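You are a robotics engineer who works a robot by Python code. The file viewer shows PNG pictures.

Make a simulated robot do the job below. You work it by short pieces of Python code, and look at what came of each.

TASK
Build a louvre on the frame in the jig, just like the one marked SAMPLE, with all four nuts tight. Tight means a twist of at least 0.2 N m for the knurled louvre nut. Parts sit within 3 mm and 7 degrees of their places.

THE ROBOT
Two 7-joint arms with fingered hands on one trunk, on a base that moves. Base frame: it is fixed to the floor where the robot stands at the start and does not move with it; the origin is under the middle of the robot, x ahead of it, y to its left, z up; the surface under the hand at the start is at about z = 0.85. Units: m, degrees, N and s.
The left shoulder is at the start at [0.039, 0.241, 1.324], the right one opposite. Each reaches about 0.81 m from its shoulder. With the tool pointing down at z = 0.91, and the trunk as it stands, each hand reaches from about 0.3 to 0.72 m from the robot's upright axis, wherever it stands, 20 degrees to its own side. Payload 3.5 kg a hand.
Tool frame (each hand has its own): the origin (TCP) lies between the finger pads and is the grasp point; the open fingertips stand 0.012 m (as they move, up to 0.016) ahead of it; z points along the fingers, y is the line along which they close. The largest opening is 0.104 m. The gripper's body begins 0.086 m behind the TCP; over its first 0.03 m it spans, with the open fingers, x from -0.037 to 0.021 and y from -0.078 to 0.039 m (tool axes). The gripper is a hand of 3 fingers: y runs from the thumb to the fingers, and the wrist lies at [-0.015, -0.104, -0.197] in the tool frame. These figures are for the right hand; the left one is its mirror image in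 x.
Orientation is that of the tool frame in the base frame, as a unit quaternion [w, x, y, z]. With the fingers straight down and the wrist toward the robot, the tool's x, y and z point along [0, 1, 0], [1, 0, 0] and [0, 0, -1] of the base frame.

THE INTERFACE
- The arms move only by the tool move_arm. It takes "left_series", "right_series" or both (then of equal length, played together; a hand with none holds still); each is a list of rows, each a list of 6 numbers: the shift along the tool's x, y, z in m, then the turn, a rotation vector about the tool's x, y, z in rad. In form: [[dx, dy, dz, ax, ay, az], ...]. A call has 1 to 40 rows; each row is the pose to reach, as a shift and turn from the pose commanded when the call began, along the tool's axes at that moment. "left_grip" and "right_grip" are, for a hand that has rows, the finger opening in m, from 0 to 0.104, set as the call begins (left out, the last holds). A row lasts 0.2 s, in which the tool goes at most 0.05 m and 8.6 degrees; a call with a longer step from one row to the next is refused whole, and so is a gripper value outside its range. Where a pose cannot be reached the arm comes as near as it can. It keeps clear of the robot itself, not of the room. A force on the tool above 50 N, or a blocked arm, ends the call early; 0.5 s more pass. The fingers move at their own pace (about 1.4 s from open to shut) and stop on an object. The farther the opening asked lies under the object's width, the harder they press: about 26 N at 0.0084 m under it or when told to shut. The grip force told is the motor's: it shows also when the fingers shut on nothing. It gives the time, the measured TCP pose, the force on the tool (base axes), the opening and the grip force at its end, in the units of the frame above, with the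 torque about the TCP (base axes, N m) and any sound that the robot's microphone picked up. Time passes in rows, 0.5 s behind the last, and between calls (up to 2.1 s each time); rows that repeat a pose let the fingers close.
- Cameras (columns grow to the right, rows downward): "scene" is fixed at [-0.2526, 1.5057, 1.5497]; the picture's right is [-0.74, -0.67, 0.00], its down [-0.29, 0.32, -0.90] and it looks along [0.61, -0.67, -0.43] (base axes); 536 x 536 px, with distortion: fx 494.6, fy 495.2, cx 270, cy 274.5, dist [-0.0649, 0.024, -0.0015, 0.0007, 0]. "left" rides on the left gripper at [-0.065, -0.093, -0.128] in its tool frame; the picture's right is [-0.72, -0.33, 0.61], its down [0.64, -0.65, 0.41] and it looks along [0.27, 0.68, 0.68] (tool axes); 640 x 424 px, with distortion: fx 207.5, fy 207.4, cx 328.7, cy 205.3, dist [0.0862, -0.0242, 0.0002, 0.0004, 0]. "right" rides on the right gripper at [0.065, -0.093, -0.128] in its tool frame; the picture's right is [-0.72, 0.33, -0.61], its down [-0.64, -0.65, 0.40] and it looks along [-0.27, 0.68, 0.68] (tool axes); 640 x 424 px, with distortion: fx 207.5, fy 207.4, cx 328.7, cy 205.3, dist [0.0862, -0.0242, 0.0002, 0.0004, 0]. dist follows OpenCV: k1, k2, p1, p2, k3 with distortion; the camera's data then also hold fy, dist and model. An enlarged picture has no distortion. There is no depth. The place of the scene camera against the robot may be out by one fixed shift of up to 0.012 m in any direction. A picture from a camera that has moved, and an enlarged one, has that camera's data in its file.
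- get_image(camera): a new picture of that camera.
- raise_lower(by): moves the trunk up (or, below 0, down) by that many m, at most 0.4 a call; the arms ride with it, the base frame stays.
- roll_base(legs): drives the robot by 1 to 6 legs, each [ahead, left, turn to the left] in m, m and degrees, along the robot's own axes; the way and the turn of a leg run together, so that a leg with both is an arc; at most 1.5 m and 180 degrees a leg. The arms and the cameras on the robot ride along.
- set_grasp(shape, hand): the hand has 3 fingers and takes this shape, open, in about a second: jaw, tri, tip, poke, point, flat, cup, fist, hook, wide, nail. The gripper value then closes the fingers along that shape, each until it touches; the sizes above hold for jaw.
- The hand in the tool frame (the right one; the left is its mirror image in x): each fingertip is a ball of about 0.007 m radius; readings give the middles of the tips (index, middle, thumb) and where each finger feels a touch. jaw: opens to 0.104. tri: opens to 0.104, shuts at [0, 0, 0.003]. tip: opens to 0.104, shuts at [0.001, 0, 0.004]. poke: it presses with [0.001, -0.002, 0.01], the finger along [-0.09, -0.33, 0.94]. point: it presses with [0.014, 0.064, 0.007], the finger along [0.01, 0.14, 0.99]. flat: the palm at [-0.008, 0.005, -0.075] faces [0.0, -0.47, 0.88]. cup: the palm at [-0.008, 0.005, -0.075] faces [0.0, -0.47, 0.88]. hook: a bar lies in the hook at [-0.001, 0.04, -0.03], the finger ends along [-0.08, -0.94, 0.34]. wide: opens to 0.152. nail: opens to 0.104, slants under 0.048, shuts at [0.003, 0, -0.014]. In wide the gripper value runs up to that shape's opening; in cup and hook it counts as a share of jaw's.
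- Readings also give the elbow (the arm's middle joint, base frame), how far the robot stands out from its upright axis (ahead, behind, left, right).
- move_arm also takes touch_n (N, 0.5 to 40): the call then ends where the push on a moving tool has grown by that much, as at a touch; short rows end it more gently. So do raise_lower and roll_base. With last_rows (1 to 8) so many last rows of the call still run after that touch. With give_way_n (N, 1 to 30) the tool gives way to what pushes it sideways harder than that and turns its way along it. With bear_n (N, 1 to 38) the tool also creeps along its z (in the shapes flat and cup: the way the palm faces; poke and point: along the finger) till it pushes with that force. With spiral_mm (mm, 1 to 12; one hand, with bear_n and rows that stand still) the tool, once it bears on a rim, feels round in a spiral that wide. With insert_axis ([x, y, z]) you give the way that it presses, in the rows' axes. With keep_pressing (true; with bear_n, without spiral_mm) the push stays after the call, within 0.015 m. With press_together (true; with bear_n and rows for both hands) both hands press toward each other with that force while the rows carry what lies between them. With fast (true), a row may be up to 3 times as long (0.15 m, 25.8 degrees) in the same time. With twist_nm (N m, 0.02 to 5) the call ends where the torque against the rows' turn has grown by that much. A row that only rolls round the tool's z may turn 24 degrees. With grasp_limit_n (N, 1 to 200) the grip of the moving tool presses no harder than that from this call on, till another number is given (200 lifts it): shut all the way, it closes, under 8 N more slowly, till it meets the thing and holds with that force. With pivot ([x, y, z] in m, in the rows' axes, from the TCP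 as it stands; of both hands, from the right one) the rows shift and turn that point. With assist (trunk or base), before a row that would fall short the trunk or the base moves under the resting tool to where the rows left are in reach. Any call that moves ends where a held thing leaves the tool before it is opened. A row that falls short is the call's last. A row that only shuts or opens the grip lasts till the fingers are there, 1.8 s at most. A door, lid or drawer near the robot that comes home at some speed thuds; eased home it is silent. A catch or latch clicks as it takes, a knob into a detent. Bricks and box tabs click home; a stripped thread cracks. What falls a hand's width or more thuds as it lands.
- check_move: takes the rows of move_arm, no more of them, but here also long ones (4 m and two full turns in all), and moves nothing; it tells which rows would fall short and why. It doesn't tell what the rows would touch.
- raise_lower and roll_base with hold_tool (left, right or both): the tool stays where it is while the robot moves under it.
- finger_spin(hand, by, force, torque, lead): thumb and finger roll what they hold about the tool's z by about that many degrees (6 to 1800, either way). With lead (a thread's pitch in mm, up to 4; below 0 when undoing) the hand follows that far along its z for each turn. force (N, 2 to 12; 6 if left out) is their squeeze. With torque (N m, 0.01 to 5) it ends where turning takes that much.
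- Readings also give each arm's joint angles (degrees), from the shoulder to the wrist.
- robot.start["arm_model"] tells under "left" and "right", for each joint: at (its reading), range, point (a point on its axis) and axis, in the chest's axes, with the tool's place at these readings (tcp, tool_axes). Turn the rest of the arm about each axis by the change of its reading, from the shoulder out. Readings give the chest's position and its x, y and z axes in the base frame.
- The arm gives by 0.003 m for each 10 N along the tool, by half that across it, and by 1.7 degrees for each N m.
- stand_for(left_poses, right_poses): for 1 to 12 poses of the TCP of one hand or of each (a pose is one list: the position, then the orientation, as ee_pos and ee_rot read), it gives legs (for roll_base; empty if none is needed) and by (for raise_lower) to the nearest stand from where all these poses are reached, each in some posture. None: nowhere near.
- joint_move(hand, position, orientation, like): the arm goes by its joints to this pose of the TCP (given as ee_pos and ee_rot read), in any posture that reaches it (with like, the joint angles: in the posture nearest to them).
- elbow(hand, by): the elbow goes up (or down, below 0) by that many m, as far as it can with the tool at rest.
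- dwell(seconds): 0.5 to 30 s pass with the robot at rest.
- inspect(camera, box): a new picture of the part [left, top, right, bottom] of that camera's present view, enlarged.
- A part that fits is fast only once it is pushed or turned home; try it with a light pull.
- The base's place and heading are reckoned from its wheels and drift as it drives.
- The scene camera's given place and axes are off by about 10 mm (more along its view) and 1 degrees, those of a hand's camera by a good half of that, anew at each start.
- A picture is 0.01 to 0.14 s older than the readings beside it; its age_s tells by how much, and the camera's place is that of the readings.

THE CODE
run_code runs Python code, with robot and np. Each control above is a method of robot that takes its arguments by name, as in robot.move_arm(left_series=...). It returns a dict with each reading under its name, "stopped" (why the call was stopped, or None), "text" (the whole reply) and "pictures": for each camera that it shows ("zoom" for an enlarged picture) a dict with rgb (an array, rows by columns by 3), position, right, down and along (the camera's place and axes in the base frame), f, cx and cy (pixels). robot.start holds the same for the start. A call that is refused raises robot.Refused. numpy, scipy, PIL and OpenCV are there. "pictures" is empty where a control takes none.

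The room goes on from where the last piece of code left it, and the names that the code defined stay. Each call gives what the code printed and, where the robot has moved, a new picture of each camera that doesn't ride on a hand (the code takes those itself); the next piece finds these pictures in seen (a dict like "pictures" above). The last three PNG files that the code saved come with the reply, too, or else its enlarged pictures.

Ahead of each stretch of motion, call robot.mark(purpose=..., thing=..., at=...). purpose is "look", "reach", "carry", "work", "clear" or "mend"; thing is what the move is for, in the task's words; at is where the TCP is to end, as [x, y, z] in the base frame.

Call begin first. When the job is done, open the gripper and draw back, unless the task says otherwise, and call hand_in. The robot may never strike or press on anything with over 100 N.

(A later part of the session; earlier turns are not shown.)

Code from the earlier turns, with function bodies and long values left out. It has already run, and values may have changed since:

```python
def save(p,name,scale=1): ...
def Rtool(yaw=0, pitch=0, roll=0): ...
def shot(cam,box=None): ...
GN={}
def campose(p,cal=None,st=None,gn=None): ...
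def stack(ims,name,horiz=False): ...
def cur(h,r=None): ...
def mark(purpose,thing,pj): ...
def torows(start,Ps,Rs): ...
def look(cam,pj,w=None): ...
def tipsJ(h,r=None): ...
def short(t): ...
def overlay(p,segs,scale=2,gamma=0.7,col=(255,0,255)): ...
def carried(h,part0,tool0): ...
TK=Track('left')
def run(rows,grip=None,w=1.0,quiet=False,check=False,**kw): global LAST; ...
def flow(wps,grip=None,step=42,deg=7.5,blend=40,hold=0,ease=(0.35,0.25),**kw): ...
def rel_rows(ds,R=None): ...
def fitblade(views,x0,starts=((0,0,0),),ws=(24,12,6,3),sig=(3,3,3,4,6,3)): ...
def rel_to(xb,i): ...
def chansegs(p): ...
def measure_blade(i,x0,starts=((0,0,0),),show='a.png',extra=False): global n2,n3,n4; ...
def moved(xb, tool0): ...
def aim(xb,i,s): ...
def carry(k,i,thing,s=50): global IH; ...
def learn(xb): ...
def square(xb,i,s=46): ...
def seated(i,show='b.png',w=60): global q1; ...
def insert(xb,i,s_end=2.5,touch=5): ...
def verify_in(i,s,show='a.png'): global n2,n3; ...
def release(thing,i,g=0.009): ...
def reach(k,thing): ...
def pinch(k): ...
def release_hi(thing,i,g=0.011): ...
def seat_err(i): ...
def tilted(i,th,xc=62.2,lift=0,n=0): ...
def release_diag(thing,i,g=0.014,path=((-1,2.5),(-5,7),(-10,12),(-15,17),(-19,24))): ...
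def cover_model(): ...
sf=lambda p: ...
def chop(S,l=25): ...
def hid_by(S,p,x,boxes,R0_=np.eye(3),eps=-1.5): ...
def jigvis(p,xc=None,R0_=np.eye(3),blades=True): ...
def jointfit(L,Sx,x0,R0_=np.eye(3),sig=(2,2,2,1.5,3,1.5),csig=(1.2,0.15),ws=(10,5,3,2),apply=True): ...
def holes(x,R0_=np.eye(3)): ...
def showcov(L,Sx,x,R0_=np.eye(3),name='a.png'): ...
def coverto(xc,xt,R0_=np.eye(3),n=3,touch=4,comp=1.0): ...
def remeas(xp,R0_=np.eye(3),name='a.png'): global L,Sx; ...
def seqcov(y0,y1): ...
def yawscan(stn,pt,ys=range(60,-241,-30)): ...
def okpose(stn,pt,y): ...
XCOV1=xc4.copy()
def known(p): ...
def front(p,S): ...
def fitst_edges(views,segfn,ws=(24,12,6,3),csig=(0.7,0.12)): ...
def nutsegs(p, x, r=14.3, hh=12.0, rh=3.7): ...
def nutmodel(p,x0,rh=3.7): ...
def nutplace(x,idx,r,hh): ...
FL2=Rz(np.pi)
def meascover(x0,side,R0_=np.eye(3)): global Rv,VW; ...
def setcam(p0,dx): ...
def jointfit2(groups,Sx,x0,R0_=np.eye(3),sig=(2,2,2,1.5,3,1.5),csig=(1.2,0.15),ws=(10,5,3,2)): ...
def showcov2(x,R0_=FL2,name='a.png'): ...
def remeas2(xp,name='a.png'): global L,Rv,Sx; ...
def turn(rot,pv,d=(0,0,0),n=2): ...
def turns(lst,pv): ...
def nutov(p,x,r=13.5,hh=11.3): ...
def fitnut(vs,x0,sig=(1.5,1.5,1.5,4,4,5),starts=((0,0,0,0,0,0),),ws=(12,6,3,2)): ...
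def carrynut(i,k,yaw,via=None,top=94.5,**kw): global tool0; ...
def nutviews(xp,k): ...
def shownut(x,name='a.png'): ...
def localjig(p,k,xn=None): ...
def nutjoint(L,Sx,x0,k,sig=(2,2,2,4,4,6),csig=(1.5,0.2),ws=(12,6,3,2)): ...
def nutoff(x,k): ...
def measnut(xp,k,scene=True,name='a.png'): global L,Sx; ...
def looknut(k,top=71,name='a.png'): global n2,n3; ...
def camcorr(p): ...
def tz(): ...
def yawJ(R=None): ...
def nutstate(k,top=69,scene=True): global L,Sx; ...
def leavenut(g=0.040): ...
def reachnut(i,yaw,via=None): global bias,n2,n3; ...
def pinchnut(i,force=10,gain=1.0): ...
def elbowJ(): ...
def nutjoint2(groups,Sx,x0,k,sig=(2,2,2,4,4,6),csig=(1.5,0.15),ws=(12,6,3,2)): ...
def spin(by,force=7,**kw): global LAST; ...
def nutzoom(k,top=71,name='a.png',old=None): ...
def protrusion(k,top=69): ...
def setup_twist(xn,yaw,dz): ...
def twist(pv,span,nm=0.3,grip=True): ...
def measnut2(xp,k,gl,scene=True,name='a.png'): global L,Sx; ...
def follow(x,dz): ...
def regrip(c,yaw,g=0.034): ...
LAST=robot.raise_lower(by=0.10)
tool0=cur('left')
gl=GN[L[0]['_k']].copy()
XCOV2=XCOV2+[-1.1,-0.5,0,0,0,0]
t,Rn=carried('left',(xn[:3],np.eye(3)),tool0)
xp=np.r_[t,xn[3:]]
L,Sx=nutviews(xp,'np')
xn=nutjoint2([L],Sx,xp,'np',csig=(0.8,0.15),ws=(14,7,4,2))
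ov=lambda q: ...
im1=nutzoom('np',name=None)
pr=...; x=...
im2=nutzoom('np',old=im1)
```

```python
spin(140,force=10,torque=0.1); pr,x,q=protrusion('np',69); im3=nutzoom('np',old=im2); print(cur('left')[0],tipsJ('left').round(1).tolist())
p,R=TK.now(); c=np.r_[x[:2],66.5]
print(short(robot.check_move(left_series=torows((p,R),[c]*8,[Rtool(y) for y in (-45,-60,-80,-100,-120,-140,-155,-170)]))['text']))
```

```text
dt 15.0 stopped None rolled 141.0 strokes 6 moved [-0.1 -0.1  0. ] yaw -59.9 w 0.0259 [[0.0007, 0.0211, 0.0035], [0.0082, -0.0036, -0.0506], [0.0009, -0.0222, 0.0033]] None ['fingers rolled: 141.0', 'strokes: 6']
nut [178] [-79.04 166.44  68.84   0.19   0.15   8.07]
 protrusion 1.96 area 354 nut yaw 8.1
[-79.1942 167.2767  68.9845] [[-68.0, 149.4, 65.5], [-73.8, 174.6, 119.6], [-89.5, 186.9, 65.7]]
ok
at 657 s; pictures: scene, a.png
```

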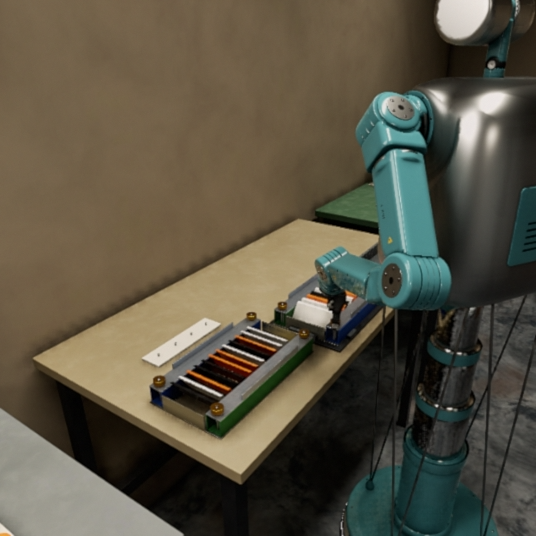

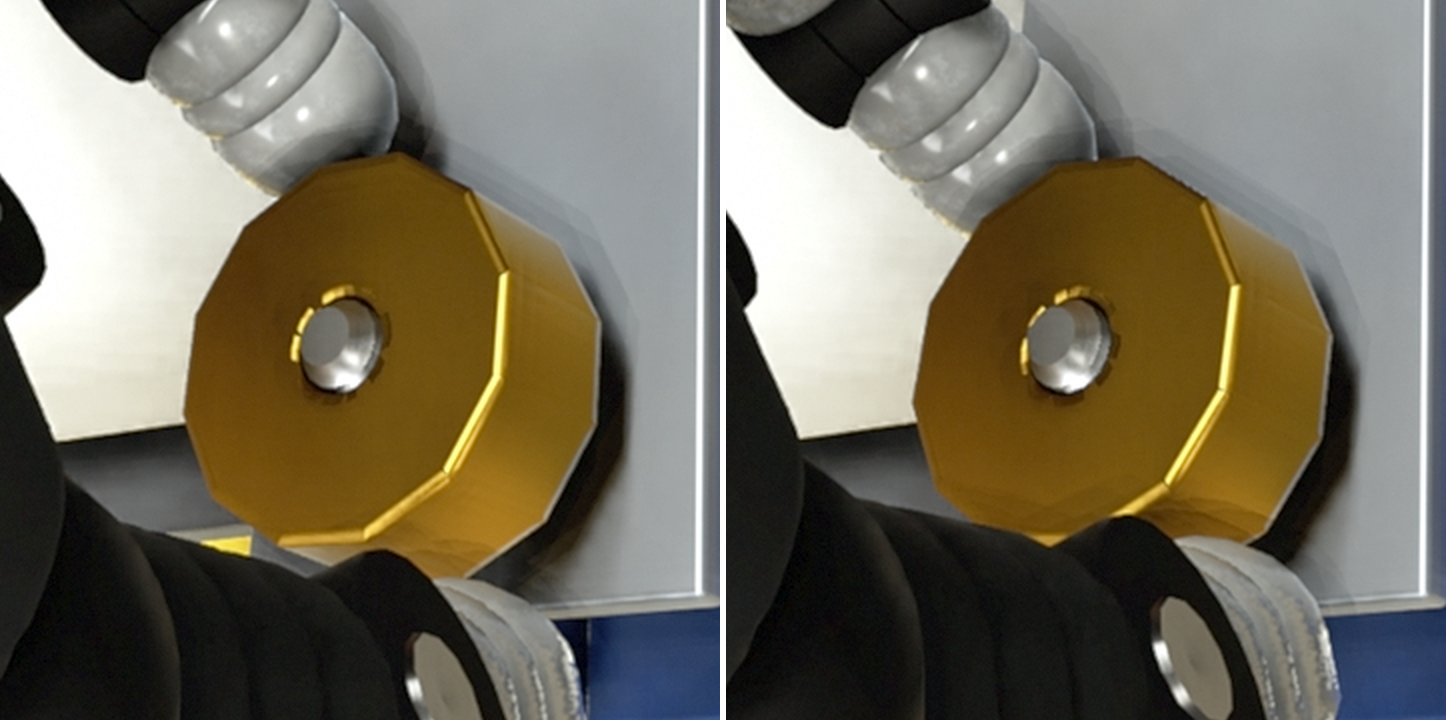

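```python
p,R=TK.now(); c=np.array([-79.0,166.0,66.6]); d=c-p; print(d)
run(torows((p,R),[p+d*0.5,c],[Rtool(-65),Rtool(-70)]),0.033,touch_n=2.5); print(LAST.get('left_touch'))
pr,x,q=protrusion('np',69); T=tipsJ('left'); m=(T[0]+T[2])/2; print(m)
tc=LAST.get('left_touch'); up=1.0 if (tc and any(t is not None and t[2]>0.008 for t in tc)) else 0.0
d=np.r_[np.clip(x[:2]-m[:2],-1.5,1.5)*0.7,up]; print(d)
run(rel_rows([d]*4),0.0,grasp_limit_n=200); print(tz(),LAST['left_fingertips'],LAST['left_touch'])
twist(np.r_[TK.now()[0][:2],66],96,0.35,grip=False); im4=nutzoom('np',old=im3); pr,x,q=protrusion('np')
```

```text
[ 0.1942 -1.2767 -2.3845]
t 657.6 J [-78.9 165.4  66.1] err [ 0.  -0.2 -0.1  0.   0.   0. ] F [0.1 0.1 0. ] w 0.0295 g 0.1 touch 0 []
None
nut [189] [-79.09 165.66  68.15   0.36   0.31  10.2 ]
 protrusion -2.07 area 5 nut yaw 10.2
[-79.3992 166.0267  62.7858]
[ 0.2139 -0.26    0.    ]
t 659.1 J [-78.7 165.7  65.9] err [ 0.   0.2 -0.2  0.   0.   0.1] F [ 1.5  1.7 -0.8] w 0.0162 g 26.1 touch 3 []
(array([ 1.5,  1.7, -0.8]), array([ 0.03 , -0.005,  0.12 ])) [[-0.0008, 0.015, 0.0038], [0.0093, -0.0036, -0.055], [-0.0018, -0.0184, 0.0024]] [[-0.0013, 0.0122, 0.0041], None, [-0.0007, -0.014, 0.0026]]
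STOP/RESET stopped in row 14 (left hand): the torque grew by the amount asked; the commanded pose is now the measured one
t 663.5 J [-78.9 162.7  66. ] err [0. 0. 0. 0. 0. 0.] F [ 0.5 -0.2  0.3] w 0.0143 g 26.0 touch 3 []
turned 78.9 (array([ 0.5, -0.2,  0.3]), array([-0.046, -0.033,  0.41 ])) [[0.0005, 0.0144, 0.0038], [0.0092, -0.0033, -0.0576], [-0.0049, -0.0156, 0.0024]] [[-0.0014, 0.0134, 0.0037], None, [-0.0041, -0.0126, 0.0024]] ['stopped in row 14 (left hand): the torque grew by the amount asked; the commanded pose is now the measured one']
nut [137] [-79.66 164.71  68.78   0.23  -0.14   5.21]
 protrusion -1.89 area 9 nut yaw 5.2
at 663 s; pictures: scene, a.png
```

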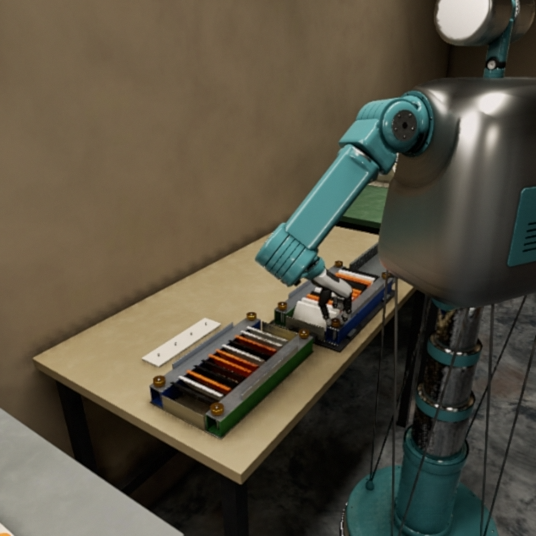

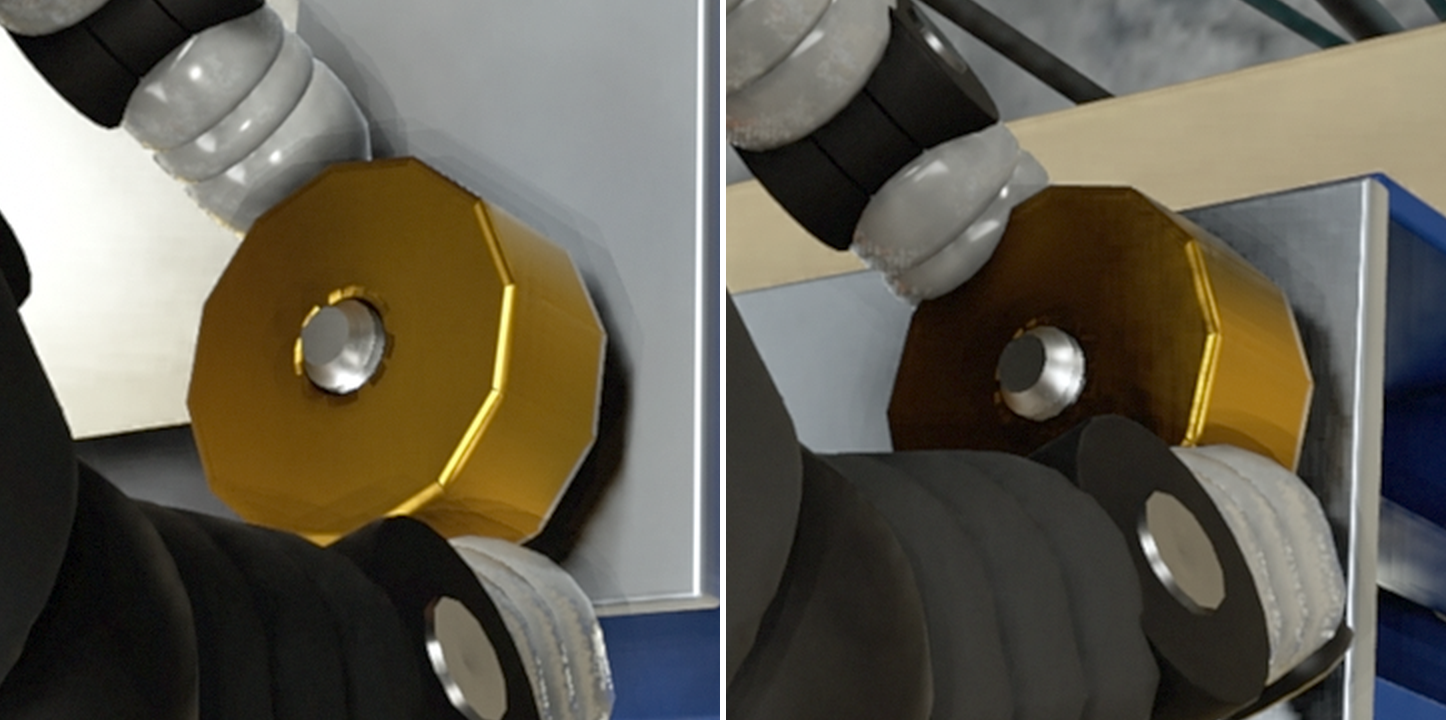

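```python
p,R=TK.now(); fin=np.array([10,250,200.]); mark('clear','nut',fin)
pre=torows((p,R),[p,p+[0,0,1],p+[0,0,8],p+[0,0,22]],[R]*4)
run(pre,0.042); print(LAST.get('left_touch'))
p,R=TK.now()
flow([(p+[10,6,40],Rtool(-146),25),(fin,Rtool(-100))],0.09,step=40,ease=(0.5,0.2)); print(elbowJ())
w1=shot('left'); save(w1,'a.png',2.4)
q=look('scene',[0,0,45],135); save(q,'b.png',2); q2=look('scene',[43,417,40],185); save(q2,'c.png',2)
```

```text
t 665.8 J [-79.3 163.7  87.7] err [-0.1  0.3 -0.1  0.  -0.  -0.2] F [0.9 1.  0.2] w 0.0422 g 0.1 touch 0 []
None
t 668.1 J [ 10.6 250.6 199. ] err [ 0.3  0.3 -0.5  0.  -0.2 -0. ] F [-0.2 -0.2  0.1] w 0.0906 g 0.0 touch 0 []
[-164.  529.  444.]
at 668 s; pictures: scene, a.png, b.png, c.png
```

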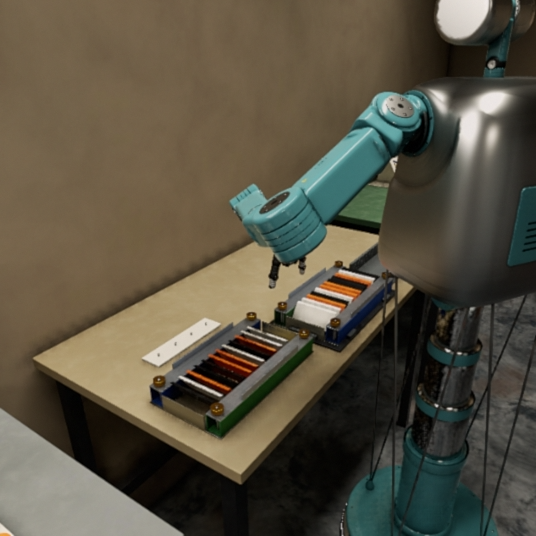

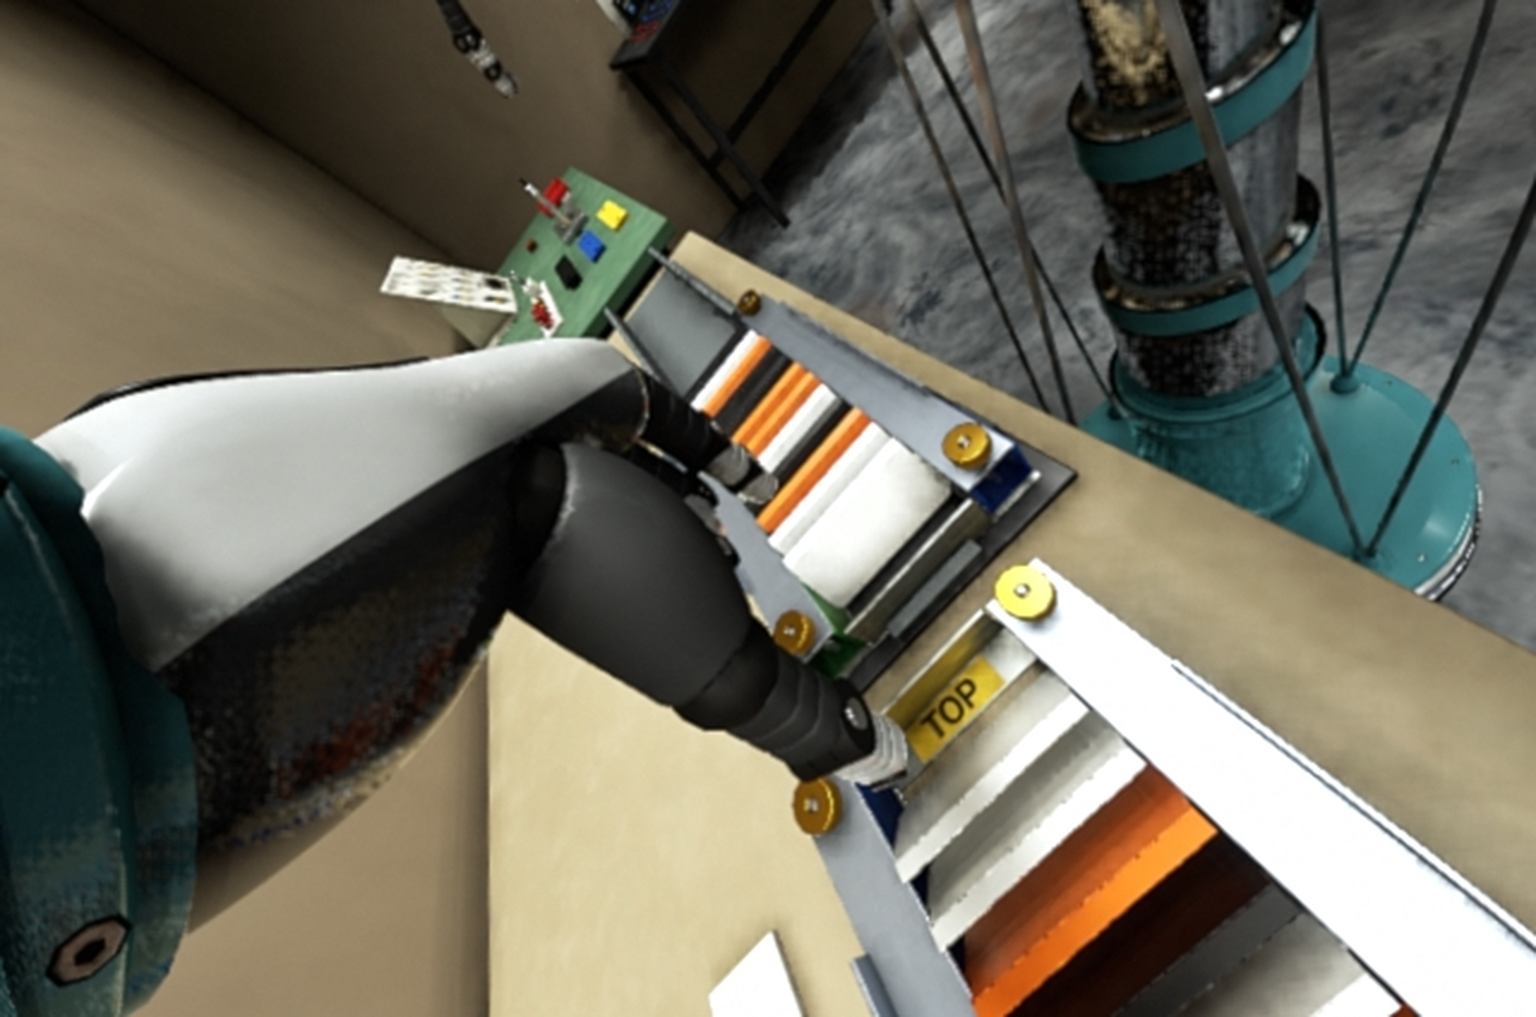

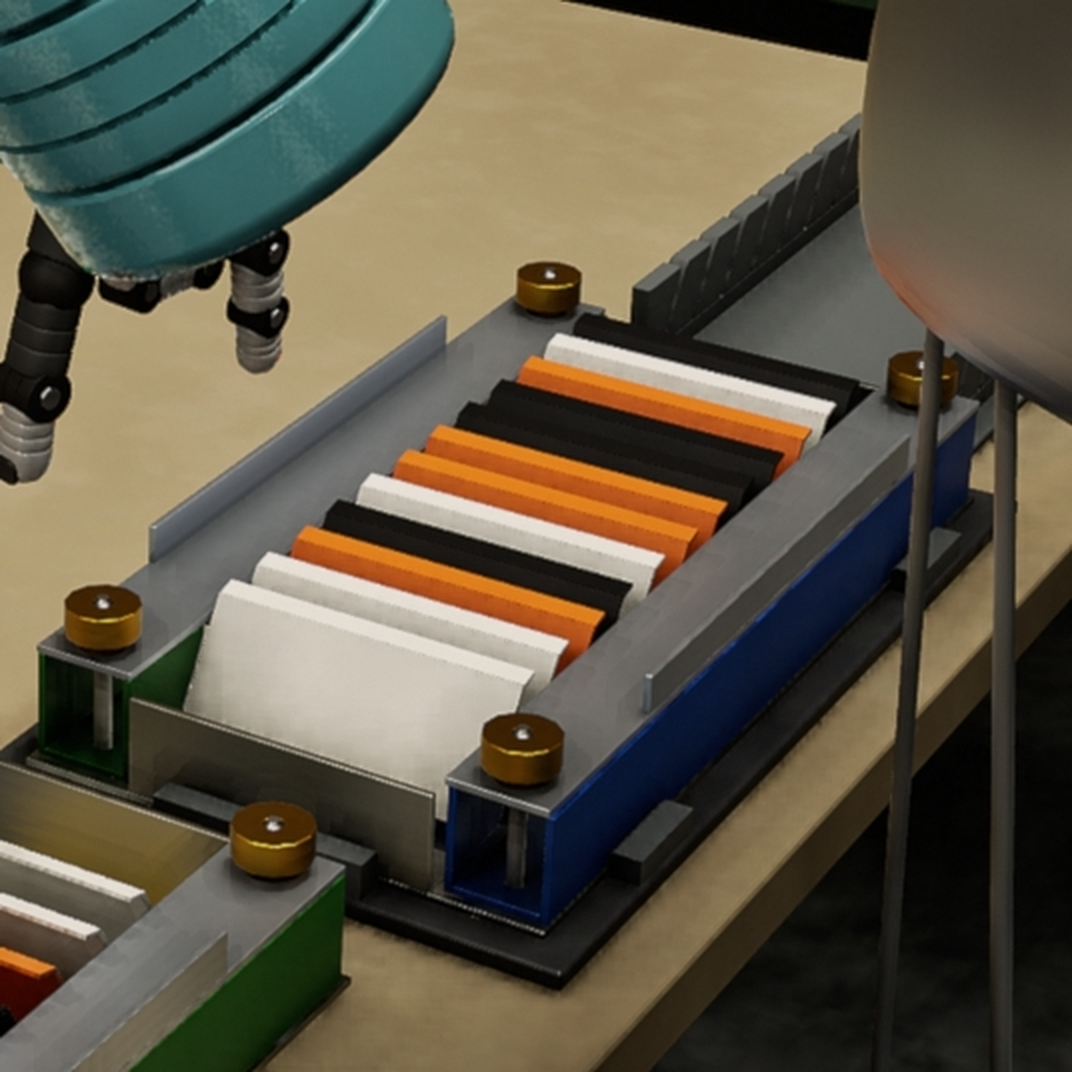

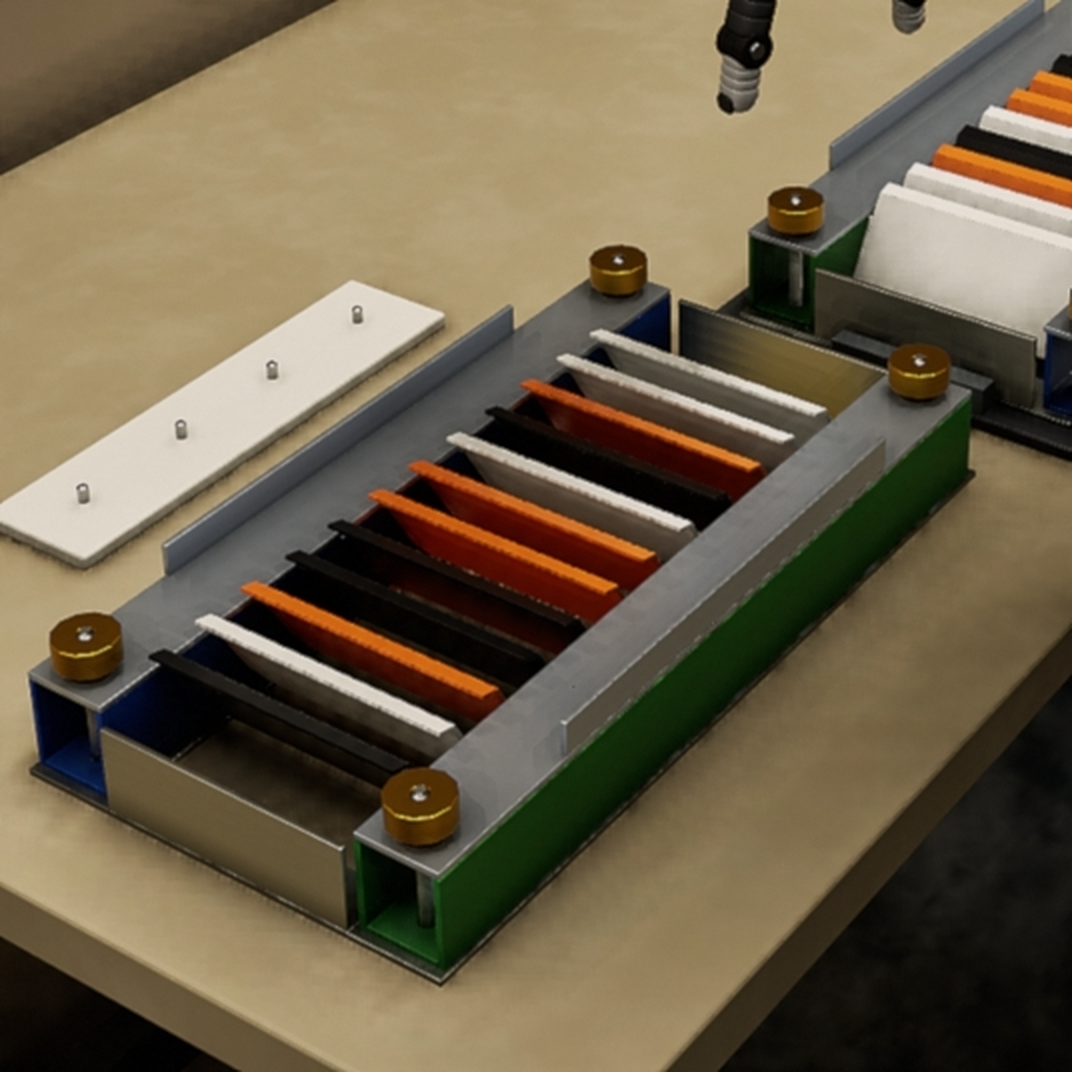

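```python
from PIL import Image
r = robot.get_image(camera="scene")
Image.fromarray(r["pictures"]["scene"]["rgb"]).resize((1072,1072)).save("/tmp/final_scene.png")
r2 = robot.get_image(camera="left")
Image.fromarray(r2["pictures"]["left"]["rgb"]).resize((1280,848)).save("/tmp/final_left.png")
print(r["text"][:1500])
```

```text
taken
at 668 s; pictures: final_scene.png, final_left.png
```

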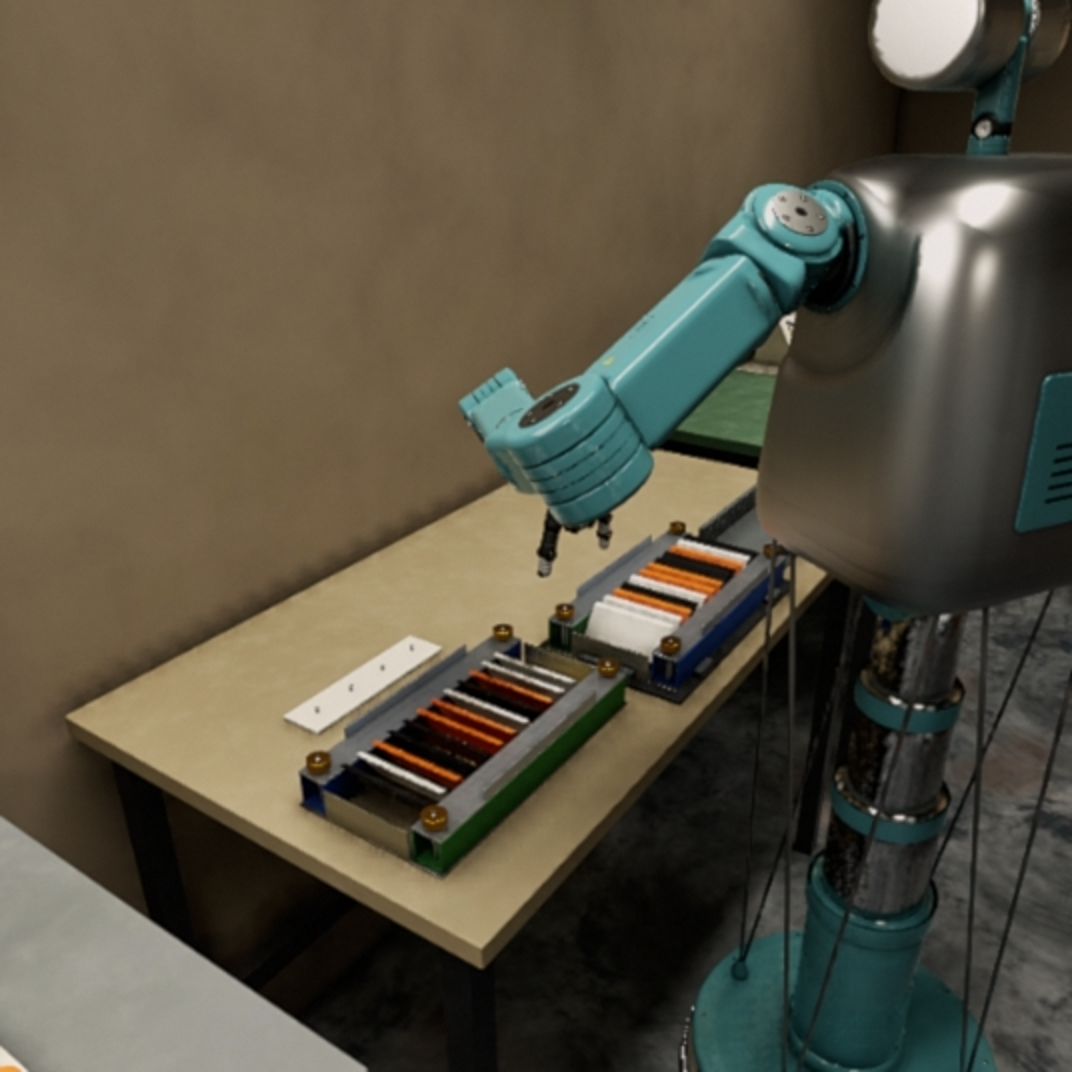

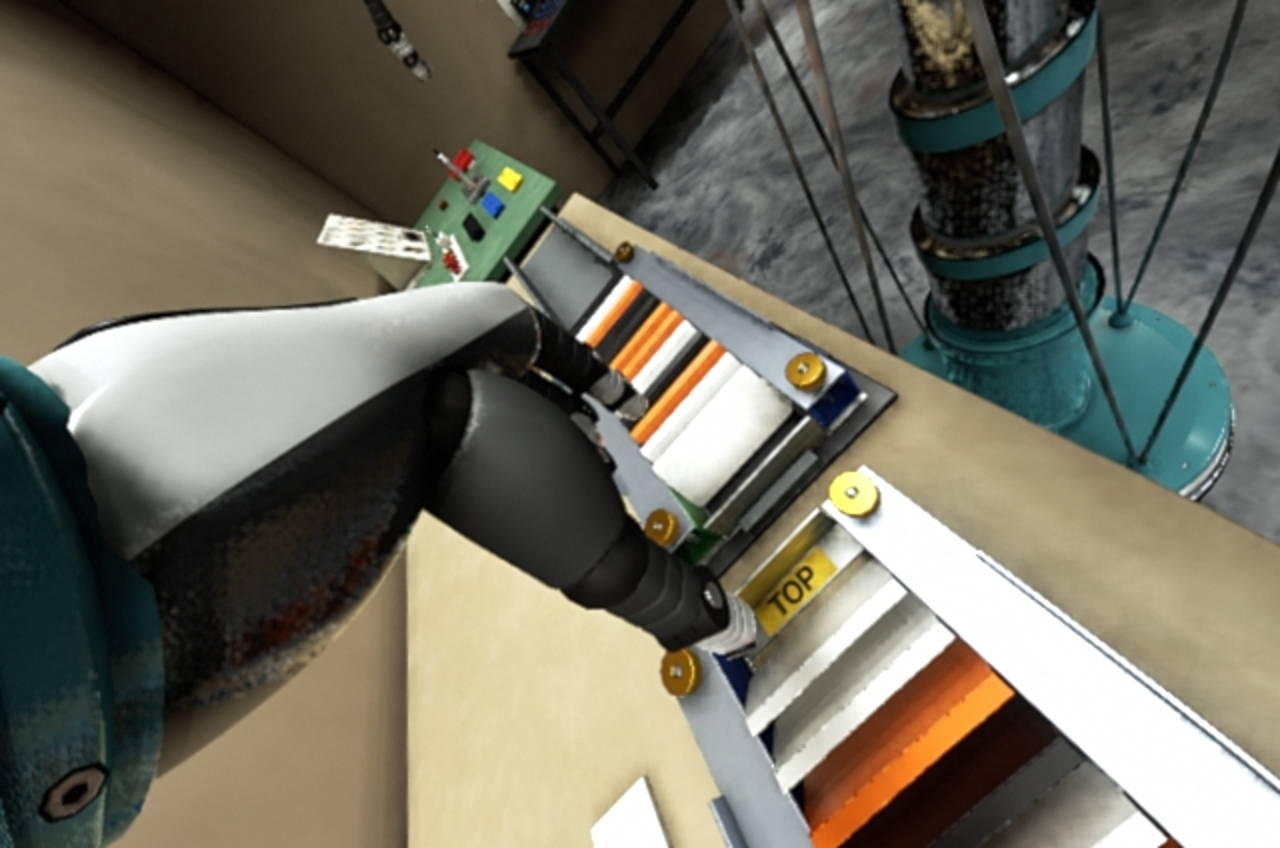

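Request:
hand_in()

```text
Handed in.
```

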